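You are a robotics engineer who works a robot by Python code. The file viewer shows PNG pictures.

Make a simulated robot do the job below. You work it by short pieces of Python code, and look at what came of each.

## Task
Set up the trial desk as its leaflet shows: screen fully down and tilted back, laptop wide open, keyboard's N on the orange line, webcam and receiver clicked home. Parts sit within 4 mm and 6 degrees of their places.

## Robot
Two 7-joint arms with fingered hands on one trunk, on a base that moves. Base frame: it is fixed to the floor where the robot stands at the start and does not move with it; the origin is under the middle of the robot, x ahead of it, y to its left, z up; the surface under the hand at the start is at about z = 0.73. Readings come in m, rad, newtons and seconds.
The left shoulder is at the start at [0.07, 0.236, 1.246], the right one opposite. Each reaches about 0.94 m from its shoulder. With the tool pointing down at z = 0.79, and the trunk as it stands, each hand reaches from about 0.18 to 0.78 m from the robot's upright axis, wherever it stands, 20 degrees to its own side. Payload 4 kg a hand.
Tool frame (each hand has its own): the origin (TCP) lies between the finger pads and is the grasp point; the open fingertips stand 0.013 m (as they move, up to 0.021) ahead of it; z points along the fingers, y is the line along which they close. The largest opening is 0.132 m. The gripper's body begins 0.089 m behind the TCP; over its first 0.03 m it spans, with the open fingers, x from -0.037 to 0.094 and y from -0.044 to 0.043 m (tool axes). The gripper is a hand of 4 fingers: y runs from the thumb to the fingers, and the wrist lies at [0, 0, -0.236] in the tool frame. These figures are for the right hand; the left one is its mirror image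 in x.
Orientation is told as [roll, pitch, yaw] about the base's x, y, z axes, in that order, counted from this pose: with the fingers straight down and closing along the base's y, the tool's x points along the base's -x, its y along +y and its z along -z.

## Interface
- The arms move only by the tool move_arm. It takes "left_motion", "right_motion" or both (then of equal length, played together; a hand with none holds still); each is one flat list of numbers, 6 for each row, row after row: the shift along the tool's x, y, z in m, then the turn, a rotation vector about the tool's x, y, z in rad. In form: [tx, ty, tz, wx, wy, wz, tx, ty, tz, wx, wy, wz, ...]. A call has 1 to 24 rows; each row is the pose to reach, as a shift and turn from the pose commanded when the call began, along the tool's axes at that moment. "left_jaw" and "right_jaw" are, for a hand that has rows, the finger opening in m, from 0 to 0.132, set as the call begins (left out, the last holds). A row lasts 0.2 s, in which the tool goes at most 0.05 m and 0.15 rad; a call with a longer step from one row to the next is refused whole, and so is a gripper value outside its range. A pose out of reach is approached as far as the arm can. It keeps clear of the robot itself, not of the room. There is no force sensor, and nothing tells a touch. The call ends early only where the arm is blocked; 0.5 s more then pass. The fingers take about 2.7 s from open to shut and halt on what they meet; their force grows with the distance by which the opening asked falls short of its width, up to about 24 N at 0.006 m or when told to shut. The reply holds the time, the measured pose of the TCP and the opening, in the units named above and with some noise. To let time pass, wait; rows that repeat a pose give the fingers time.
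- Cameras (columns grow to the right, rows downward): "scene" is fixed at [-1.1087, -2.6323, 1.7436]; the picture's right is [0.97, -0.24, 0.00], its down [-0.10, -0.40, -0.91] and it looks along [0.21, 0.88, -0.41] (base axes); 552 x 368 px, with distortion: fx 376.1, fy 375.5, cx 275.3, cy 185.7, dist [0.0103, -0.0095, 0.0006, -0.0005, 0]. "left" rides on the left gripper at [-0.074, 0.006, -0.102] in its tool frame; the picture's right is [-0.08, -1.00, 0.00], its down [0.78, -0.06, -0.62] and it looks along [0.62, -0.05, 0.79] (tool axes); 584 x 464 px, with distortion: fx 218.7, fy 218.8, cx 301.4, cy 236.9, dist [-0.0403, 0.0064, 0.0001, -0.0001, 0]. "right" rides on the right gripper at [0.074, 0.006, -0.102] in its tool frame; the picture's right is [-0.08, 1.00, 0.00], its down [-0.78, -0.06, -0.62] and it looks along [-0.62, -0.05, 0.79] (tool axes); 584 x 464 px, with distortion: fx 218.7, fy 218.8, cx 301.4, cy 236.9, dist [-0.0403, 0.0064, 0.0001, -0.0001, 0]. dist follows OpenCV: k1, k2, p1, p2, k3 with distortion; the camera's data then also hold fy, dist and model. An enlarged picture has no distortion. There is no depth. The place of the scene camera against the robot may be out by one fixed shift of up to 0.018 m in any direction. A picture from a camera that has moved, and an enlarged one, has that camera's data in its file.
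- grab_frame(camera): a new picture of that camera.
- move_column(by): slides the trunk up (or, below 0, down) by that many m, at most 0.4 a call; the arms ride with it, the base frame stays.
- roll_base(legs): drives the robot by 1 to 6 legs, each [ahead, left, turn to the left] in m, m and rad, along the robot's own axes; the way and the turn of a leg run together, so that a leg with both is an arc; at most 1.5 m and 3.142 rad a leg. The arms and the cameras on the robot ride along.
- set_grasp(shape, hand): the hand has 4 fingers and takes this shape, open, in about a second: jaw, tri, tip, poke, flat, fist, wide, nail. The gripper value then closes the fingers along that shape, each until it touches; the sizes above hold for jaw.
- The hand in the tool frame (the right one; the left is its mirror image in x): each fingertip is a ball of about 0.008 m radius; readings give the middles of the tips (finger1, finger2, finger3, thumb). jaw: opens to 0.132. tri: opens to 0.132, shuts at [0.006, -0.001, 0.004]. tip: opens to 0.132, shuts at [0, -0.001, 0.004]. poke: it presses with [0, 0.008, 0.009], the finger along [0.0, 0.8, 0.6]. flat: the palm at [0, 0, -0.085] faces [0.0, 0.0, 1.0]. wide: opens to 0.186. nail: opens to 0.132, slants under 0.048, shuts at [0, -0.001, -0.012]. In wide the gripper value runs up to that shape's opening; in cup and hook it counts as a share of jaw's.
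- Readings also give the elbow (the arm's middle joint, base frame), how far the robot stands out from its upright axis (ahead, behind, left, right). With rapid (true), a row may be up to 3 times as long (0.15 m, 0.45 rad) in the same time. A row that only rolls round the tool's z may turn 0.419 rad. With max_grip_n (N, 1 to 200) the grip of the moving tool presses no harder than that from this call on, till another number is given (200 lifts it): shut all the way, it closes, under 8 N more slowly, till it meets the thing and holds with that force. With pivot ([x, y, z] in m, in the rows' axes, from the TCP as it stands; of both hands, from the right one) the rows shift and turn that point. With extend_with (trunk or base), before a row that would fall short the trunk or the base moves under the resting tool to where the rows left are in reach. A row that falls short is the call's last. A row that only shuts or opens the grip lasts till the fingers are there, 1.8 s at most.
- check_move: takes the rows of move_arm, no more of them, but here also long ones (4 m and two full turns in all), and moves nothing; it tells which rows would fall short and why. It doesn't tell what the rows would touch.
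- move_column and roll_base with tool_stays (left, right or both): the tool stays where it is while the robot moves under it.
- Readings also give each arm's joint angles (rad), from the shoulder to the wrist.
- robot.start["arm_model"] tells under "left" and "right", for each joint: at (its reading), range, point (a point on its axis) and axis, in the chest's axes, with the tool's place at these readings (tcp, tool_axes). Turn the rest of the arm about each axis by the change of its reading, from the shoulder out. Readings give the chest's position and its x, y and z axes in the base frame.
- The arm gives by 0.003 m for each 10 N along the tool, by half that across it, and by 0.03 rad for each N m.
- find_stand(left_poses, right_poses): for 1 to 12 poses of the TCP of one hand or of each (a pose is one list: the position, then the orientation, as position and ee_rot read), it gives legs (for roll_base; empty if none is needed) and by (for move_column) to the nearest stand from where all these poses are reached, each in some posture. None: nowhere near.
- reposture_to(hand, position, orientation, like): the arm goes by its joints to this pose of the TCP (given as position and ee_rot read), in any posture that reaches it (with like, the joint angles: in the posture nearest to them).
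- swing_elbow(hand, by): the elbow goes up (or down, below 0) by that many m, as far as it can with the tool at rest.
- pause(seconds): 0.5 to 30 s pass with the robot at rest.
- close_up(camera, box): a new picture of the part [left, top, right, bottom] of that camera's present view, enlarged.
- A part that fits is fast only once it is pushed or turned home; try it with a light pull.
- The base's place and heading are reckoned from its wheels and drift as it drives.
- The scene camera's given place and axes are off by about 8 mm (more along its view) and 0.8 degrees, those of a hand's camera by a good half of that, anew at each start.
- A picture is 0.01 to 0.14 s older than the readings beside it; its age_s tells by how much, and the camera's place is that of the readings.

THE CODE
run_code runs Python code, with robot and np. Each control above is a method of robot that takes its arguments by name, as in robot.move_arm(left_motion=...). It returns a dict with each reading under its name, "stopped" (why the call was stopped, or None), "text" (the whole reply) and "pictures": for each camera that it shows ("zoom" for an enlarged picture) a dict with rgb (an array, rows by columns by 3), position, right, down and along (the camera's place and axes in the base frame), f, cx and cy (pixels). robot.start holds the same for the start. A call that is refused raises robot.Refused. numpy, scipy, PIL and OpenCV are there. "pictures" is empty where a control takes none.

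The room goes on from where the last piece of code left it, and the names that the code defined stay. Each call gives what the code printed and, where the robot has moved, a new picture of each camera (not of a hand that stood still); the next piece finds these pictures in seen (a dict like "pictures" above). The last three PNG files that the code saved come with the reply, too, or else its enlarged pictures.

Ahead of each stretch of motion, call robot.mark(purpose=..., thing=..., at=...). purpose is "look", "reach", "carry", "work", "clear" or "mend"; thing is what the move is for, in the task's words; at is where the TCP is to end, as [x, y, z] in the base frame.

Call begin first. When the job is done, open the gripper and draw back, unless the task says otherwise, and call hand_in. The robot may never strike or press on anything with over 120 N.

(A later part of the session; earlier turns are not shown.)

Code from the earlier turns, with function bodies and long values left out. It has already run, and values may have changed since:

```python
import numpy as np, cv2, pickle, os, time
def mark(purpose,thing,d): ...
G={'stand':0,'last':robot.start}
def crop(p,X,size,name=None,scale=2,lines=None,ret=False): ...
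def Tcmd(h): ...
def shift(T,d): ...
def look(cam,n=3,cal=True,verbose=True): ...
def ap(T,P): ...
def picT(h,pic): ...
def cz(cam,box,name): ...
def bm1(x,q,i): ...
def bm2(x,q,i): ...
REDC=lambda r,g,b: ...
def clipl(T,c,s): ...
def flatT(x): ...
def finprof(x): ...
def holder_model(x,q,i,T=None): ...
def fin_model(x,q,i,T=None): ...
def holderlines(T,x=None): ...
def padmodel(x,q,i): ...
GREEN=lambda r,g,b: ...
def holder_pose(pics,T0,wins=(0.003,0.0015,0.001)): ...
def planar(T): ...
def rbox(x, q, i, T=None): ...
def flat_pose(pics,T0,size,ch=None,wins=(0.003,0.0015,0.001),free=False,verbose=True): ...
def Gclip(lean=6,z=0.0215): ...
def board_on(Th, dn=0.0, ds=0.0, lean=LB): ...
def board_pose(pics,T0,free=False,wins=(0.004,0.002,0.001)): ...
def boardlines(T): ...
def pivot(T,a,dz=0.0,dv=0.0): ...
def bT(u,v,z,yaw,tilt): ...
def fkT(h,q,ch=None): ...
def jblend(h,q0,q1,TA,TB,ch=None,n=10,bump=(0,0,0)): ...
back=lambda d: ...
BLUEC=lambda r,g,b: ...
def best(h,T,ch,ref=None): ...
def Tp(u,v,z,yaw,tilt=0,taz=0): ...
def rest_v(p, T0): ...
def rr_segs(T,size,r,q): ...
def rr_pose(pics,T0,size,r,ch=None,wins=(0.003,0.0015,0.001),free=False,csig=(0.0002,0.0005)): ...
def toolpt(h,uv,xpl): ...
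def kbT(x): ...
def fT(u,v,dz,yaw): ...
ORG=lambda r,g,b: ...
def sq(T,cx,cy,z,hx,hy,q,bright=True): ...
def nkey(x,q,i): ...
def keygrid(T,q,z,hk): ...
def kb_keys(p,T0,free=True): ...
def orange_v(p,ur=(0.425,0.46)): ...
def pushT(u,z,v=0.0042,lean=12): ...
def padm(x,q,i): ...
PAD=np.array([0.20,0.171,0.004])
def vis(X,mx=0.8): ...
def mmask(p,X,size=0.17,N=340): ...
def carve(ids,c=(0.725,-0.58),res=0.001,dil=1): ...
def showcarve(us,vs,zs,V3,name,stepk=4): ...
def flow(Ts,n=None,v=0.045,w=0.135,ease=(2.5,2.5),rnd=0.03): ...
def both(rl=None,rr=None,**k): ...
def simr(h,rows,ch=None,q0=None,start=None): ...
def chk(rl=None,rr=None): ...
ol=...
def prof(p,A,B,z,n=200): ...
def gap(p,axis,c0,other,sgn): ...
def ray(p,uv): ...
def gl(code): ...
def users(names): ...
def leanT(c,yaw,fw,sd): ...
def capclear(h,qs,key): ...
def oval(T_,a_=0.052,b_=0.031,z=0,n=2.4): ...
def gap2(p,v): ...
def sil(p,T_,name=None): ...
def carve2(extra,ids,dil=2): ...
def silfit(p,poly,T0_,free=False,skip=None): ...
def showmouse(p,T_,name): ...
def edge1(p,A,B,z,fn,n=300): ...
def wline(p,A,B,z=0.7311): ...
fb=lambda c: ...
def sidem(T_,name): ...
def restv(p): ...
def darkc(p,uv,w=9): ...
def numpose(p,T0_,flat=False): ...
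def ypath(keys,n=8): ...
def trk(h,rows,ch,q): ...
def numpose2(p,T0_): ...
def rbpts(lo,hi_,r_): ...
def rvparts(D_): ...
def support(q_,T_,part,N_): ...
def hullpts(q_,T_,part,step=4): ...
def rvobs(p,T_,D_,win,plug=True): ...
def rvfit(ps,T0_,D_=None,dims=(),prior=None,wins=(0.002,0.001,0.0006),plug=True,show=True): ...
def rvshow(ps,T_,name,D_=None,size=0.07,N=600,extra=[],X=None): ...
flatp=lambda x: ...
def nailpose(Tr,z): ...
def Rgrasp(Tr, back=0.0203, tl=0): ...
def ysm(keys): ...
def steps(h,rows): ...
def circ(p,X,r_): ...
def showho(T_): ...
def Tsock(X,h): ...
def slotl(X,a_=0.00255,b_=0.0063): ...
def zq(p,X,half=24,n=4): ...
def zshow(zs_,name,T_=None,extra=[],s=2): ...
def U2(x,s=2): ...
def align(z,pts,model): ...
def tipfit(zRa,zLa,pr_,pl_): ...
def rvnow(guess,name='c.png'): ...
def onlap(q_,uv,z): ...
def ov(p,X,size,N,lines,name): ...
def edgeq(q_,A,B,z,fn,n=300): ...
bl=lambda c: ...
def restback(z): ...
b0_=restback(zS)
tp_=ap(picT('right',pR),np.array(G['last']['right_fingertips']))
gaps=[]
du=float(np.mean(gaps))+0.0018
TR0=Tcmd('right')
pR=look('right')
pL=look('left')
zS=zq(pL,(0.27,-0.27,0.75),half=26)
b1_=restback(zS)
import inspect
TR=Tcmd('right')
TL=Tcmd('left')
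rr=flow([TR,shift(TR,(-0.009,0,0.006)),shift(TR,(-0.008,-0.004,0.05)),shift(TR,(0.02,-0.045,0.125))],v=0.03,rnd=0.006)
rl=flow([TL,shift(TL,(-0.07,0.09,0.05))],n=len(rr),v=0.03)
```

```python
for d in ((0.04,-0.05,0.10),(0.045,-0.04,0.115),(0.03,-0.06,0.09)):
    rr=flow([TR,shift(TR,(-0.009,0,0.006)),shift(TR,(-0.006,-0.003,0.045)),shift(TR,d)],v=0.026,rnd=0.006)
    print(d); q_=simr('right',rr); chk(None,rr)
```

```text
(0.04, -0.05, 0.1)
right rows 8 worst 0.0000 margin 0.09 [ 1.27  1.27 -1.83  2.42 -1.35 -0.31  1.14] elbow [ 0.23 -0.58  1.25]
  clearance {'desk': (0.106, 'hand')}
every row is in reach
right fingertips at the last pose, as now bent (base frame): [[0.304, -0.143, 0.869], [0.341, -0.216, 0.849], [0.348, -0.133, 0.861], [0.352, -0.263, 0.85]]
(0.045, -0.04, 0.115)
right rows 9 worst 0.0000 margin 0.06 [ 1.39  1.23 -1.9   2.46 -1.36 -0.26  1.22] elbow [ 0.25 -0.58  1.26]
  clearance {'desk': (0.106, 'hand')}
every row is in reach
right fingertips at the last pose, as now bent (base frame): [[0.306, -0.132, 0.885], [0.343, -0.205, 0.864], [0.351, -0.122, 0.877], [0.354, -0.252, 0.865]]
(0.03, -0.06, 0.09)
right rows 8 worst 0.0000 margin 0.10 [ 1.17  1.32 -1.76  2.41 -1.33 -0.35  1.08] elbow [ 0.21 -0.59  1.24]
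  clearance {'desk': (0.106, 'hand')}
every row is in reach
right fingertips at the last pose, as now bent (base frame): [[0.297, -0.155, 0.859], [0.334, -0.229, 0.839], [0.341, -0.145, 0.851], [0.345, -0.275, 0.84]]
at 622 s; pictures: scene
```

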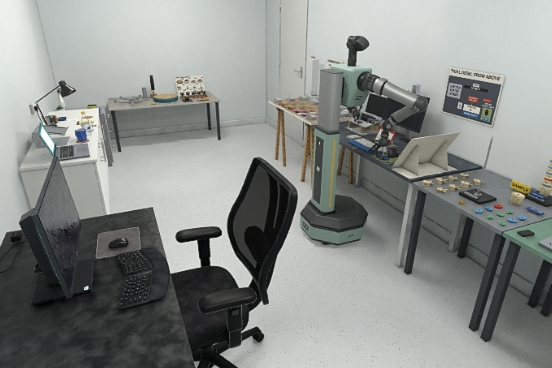

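```python
E=shift(TR,(0.04,-0.05,0.105)); EL=shift(TL,(-0.07,0.09,0.05))
mark('clear','short wrist rest, receiver',E[:3,3])
M1=shift(TR,(-0.008,-0.002,0.042))
r1=flow([TR,shift(TR,(-0.009,0,0.006)),M1],v=0.022,rnd=0.005,ease=(2.5,1))
ML=shift(TL,(-0.028,0.036,0.02))
l1=flow([TL,ML],n=len(r1),v=0.03,ease=(2.5,1))
o=both(l1,r1,lj=0.13)
r2=flow([Tcmd('right'),E],v=0.025,ease=(1,2.5))
l2=flow([Tcmd('left'),EL],n=len(r2),v=0.03,ease=(1,2.5))
o=both(l2,r2,lj=0.13,rj=0.12)
print(G['last']['text'][:1500])
```

```text
left t=624.2 desk=[0.3514 0.1677 0.9139] err_mm=[-0.  -0.7  1.2] err_mrad=[ 2.  1. -3.] grip=0.1305 j=[ 1.21  1.48 -2.1   2.06 -0.22  0.71  2.09] elbow=[0.17 0.56 1.26]
right t=624.2 desk=[ 0.2262 -0.282   0.7962] err_mm=[ 0.1 -0.7 -0.3] err_mrad=[-1.  0.  1.] grip=0.0284 j=[ 1.22  1.06 -2.1   2.4  -1.14 -0.56  1.27] elbow=[ 0.29 -0.55  1.21]
left t=625.9 desk=[0.3095 0.222  0.9421] err_mm=[ 0.1 -0.4 -0.6] err_mrad=[ 3.  1. -1.] grip=0.1294 j=[ 1.22  1.7  -2.04  2.1  -0.44  0.83  1.95] elbow=[0.1  0.56 1.29]
right t=625.9 desk=[ 0.2752 -0.3294  0.8588] err_mm=[ 0.9  0.2 -0.7] err_mrad=[ 2. -1. -1.] grip=0.1119 j=[ 1.42  1.26 -1.99  2.45 -1.31 -0.29  1.16] elbow=[ 0.24 -0.58  1.26]
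t: 625.9
left_position: [0.2437, 0.304, 0.9421]
left_ee_rot: [0.0, -1.219, -1.32]
left_grip_width: 0.1294
left_shape: nail
left_fingertips: [[-0.0233, 0.1024, -0.0118], [-0.0005, 0.0728, 0.0046], [0.0224, 0.1023, -0.0118], [-0.0005, -0.075, 0.0033]]
left_joint angles: [1.223, 1.698, -2.044, 2.105, -0.436, 0.829, 1.946]
left_elbow: [-0.0409, 0.5808, 1.2853]
right_position: [0.3477, -0.2386, 0.8588]
right_ee_rot: [-0.004, 0.173, 0.221]
right_grip_width: 0.1119
right_shape: tip
right_fingertips: [[0.0229, 0.1033, -0.0124], [-0.0004, 0.0676, 0.0057], [-0.0229, 0.1038, -0.0121], [0.0001, -0.067, 0.0042]]
right_joint angles: [1.424, 1.262, -1.988, 2.447, -1.307, -0.293, 1.164]
right_elbow: [0.3751, -0.4905, 1.2609]
left joints allow a turn about the tool's z of: [4.887, -1.047]
right joints allow a turn about the tool's z of: [1.745, -4.189]
trunk travel left (down, up): [-0.772, 0.168]
robot x, y, heading: [0.049, 0.0057, 0.246]
stands out: [0.376, 0.288, 0.653, 0.629]
chest position: [0.0516, 0.0043, 1.2948]
chest axes: [[0.9707, 0.2403, -0.0017], [-0.2403, 0.9707, -0.0004], [0.0015, 0.0008, 1.0]]
at 626 s; pictures: scene, right, left
```

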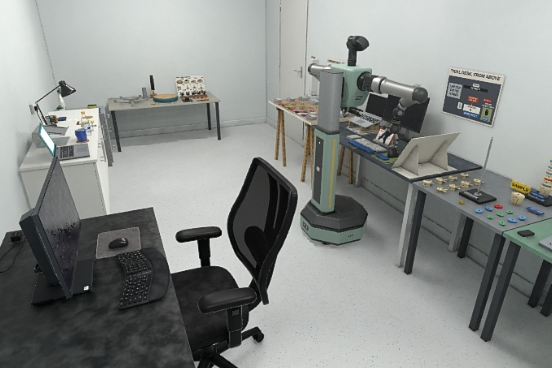

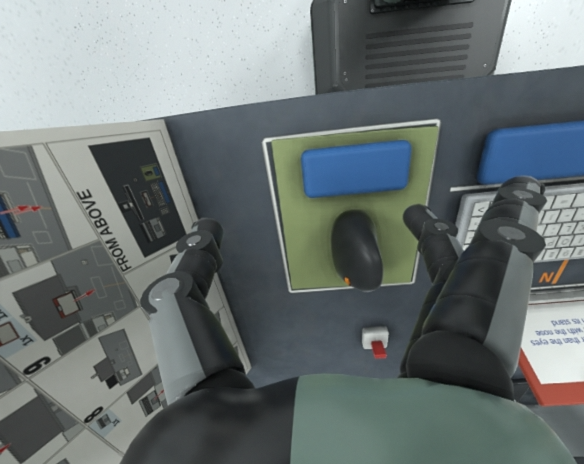

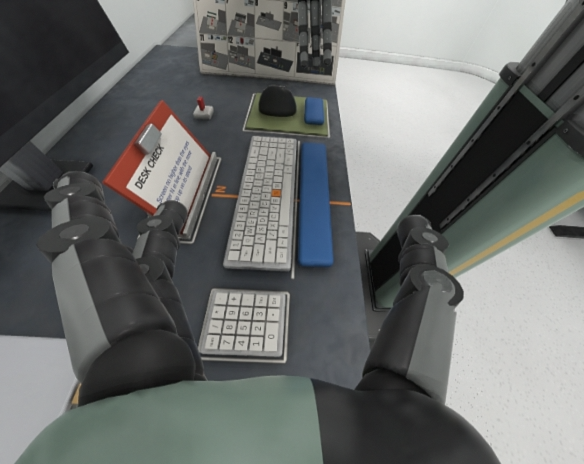

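```python
a=cz('scene',[340,70,480,180],'f_scene.png')
b=cz('right',[240,100,460,380],'f_right.png')
c=cz('left',[90,70,370,380],'f_left.png')
```

```text
at 626 s; pictures: f_scene.png, f_right.png, f_left.png
```

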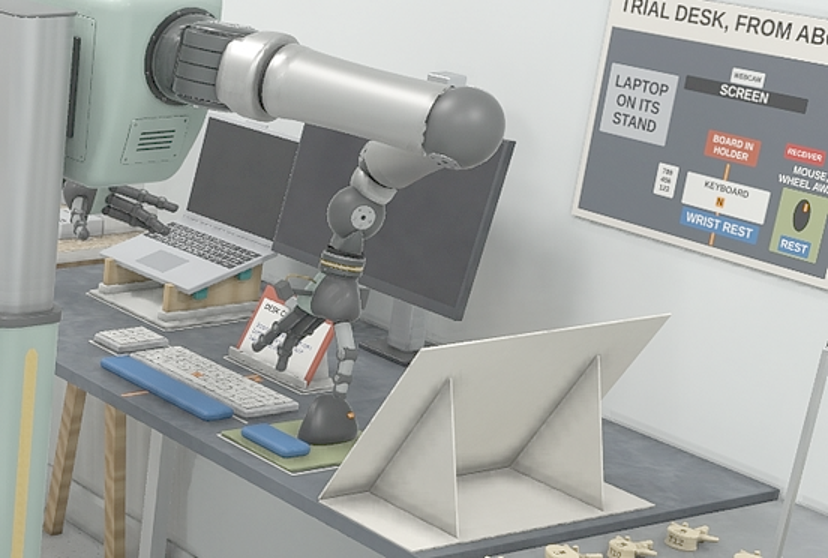

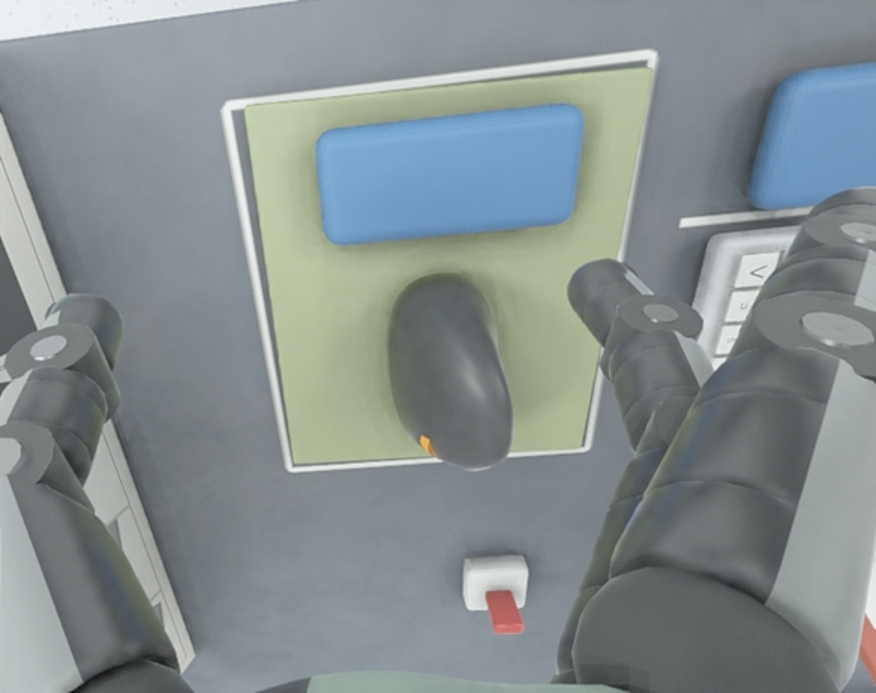

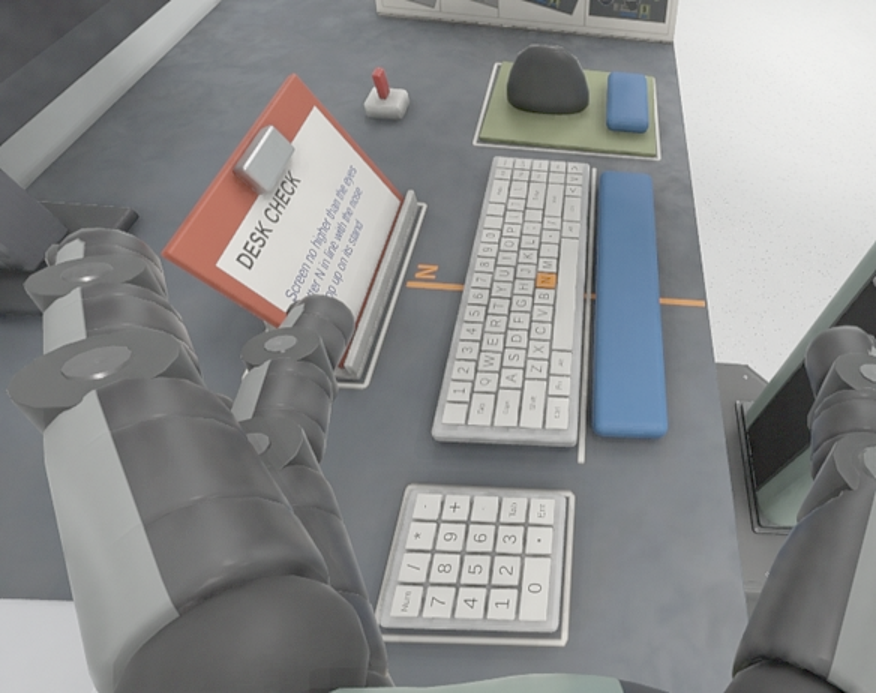

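```python
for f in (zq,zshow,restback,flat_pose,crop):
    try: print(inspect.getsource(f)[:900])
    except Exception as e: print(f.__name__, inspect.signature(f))
a=cz('scene',[395,74,435,102],'f_cam.png')
b=cz('scene',[348,85,400,130],'f_lap.png')
```

```text
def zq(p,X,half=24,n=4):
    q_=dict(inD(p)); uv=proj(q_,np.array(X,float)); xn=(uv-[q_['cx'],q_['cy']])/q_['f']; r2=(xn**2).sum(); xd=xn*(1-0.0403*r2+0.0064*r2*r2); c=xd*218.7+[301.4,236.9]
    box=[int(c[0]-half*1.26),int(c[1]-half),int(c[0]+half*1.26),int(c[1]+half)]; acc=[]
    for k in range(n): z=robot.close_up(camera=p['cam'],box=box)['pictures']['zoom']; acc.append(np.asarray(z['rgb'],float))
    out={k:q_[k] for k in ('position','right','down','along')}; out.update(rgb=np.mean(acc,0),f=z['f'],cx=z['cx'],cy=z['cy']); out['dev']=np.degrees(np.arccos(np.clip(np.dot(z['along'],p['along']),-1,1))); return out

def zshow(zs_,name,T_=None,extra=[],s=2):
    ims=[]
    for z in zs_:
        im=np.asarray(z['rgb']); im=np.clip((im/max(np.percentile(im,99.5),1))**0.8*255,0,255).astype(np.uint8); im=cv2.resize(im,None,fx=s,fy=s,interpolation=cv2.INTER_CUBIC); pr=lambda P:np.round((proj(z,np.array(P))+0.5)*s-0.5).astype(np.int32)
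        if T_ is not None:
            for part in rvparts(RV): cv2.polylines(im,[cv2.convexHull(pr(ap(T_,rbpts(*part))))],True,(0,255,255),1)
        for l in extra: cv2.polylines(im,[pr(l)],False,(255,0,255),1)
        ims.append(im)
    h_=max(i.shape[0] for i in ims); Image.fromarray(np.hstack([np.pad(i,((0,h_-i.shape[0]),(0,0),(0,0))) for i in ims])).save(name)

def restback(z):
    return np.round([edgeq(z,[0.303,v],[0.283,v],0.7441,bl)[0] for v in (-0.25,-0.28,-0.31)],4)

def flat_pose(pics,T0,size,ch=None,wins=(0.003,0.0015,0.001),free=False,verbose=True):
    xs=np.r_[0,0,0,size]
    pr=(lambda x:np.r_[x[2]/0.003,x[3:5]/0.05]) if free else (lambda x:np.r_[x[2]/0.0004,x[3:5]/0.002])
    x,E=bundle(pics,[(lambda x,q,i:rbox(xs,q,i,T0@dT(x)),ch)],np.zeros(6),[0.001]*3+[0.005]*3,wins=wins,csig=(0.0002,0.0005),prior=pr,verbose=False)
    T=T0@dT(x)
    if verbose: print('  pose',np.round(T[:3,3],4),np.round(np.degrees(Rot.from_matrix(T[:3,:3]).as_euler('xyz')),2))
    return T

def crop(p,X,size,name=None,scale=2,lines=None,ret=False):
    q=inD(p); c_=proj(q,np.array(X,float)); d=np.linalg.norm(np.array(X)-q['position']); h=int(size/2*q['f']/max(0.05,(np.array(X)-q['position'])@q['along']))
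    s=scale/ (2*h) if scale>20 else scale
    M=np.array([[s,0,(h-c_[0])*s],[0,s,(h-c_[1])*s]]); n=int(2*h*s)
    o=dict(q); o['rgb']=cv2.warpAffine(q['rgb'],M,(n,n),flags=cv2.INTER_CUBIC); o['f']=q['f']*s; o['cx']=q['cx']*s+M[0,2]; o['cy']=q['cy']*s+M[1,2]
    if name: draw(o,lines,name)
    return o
at 626 s; pictures: f_cam.png, f_lap.png
```

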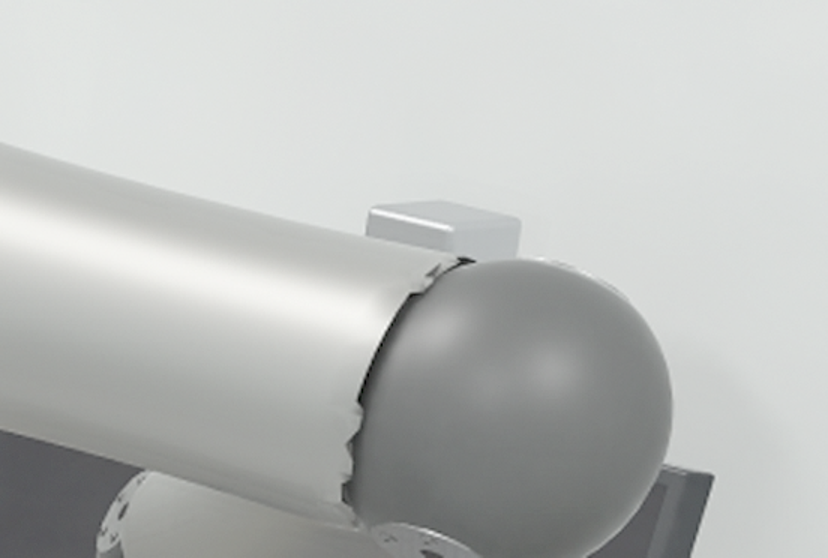

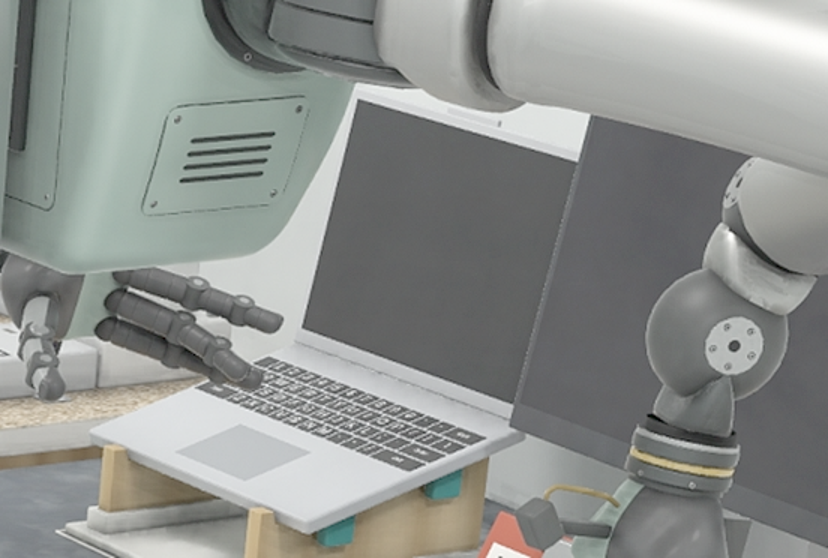

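```python
pR=look('right')
z=zq(pR,[0.32,-0.281,0.735],half=110)
print('dev',z['dev'], PAD)
def rect(u,v,du,dv,zz): return np.array([[u-du/2,v-dv/2,zz],[u+du/2,v-dv/2,zz],[u+du/2,v+dv/2,zz],[u-du/2,v+dv/2,zz],[u-du/2,v-dv/2,zz]])
try:
    zshow([z],'f_ol.png',extra=ol,s=1)
except Exception as e: print(e)
try: print('rest back',restback(z))
except Exception as e: print(e)
```

```text
pic 259 right n 21 ['holdu0', 'orange', 'padu0', 'padu1', 'padv0'] e [ 1.1  0.2  0.5 -0.6 -0.   0.6] stand [251.6  -0.8  12. ] z 0.7308
dev 0.0 [0.2   0.171 0.004]
rest back [0.2936 0.2936 0.2934]
at 626 s; pictures: z.png, f_ol.png
```

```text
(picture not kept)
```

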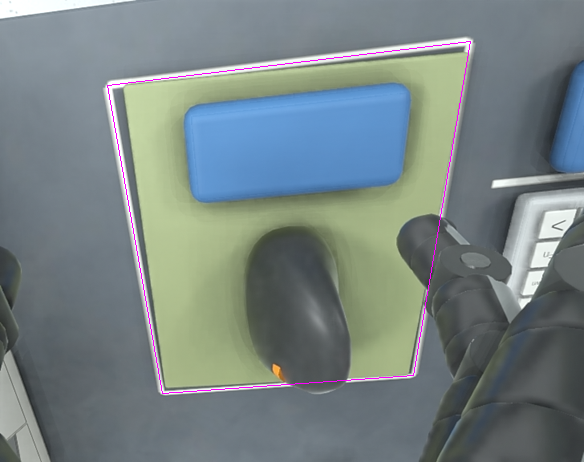

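Request:
hand_in()

```text
Handed in.
```

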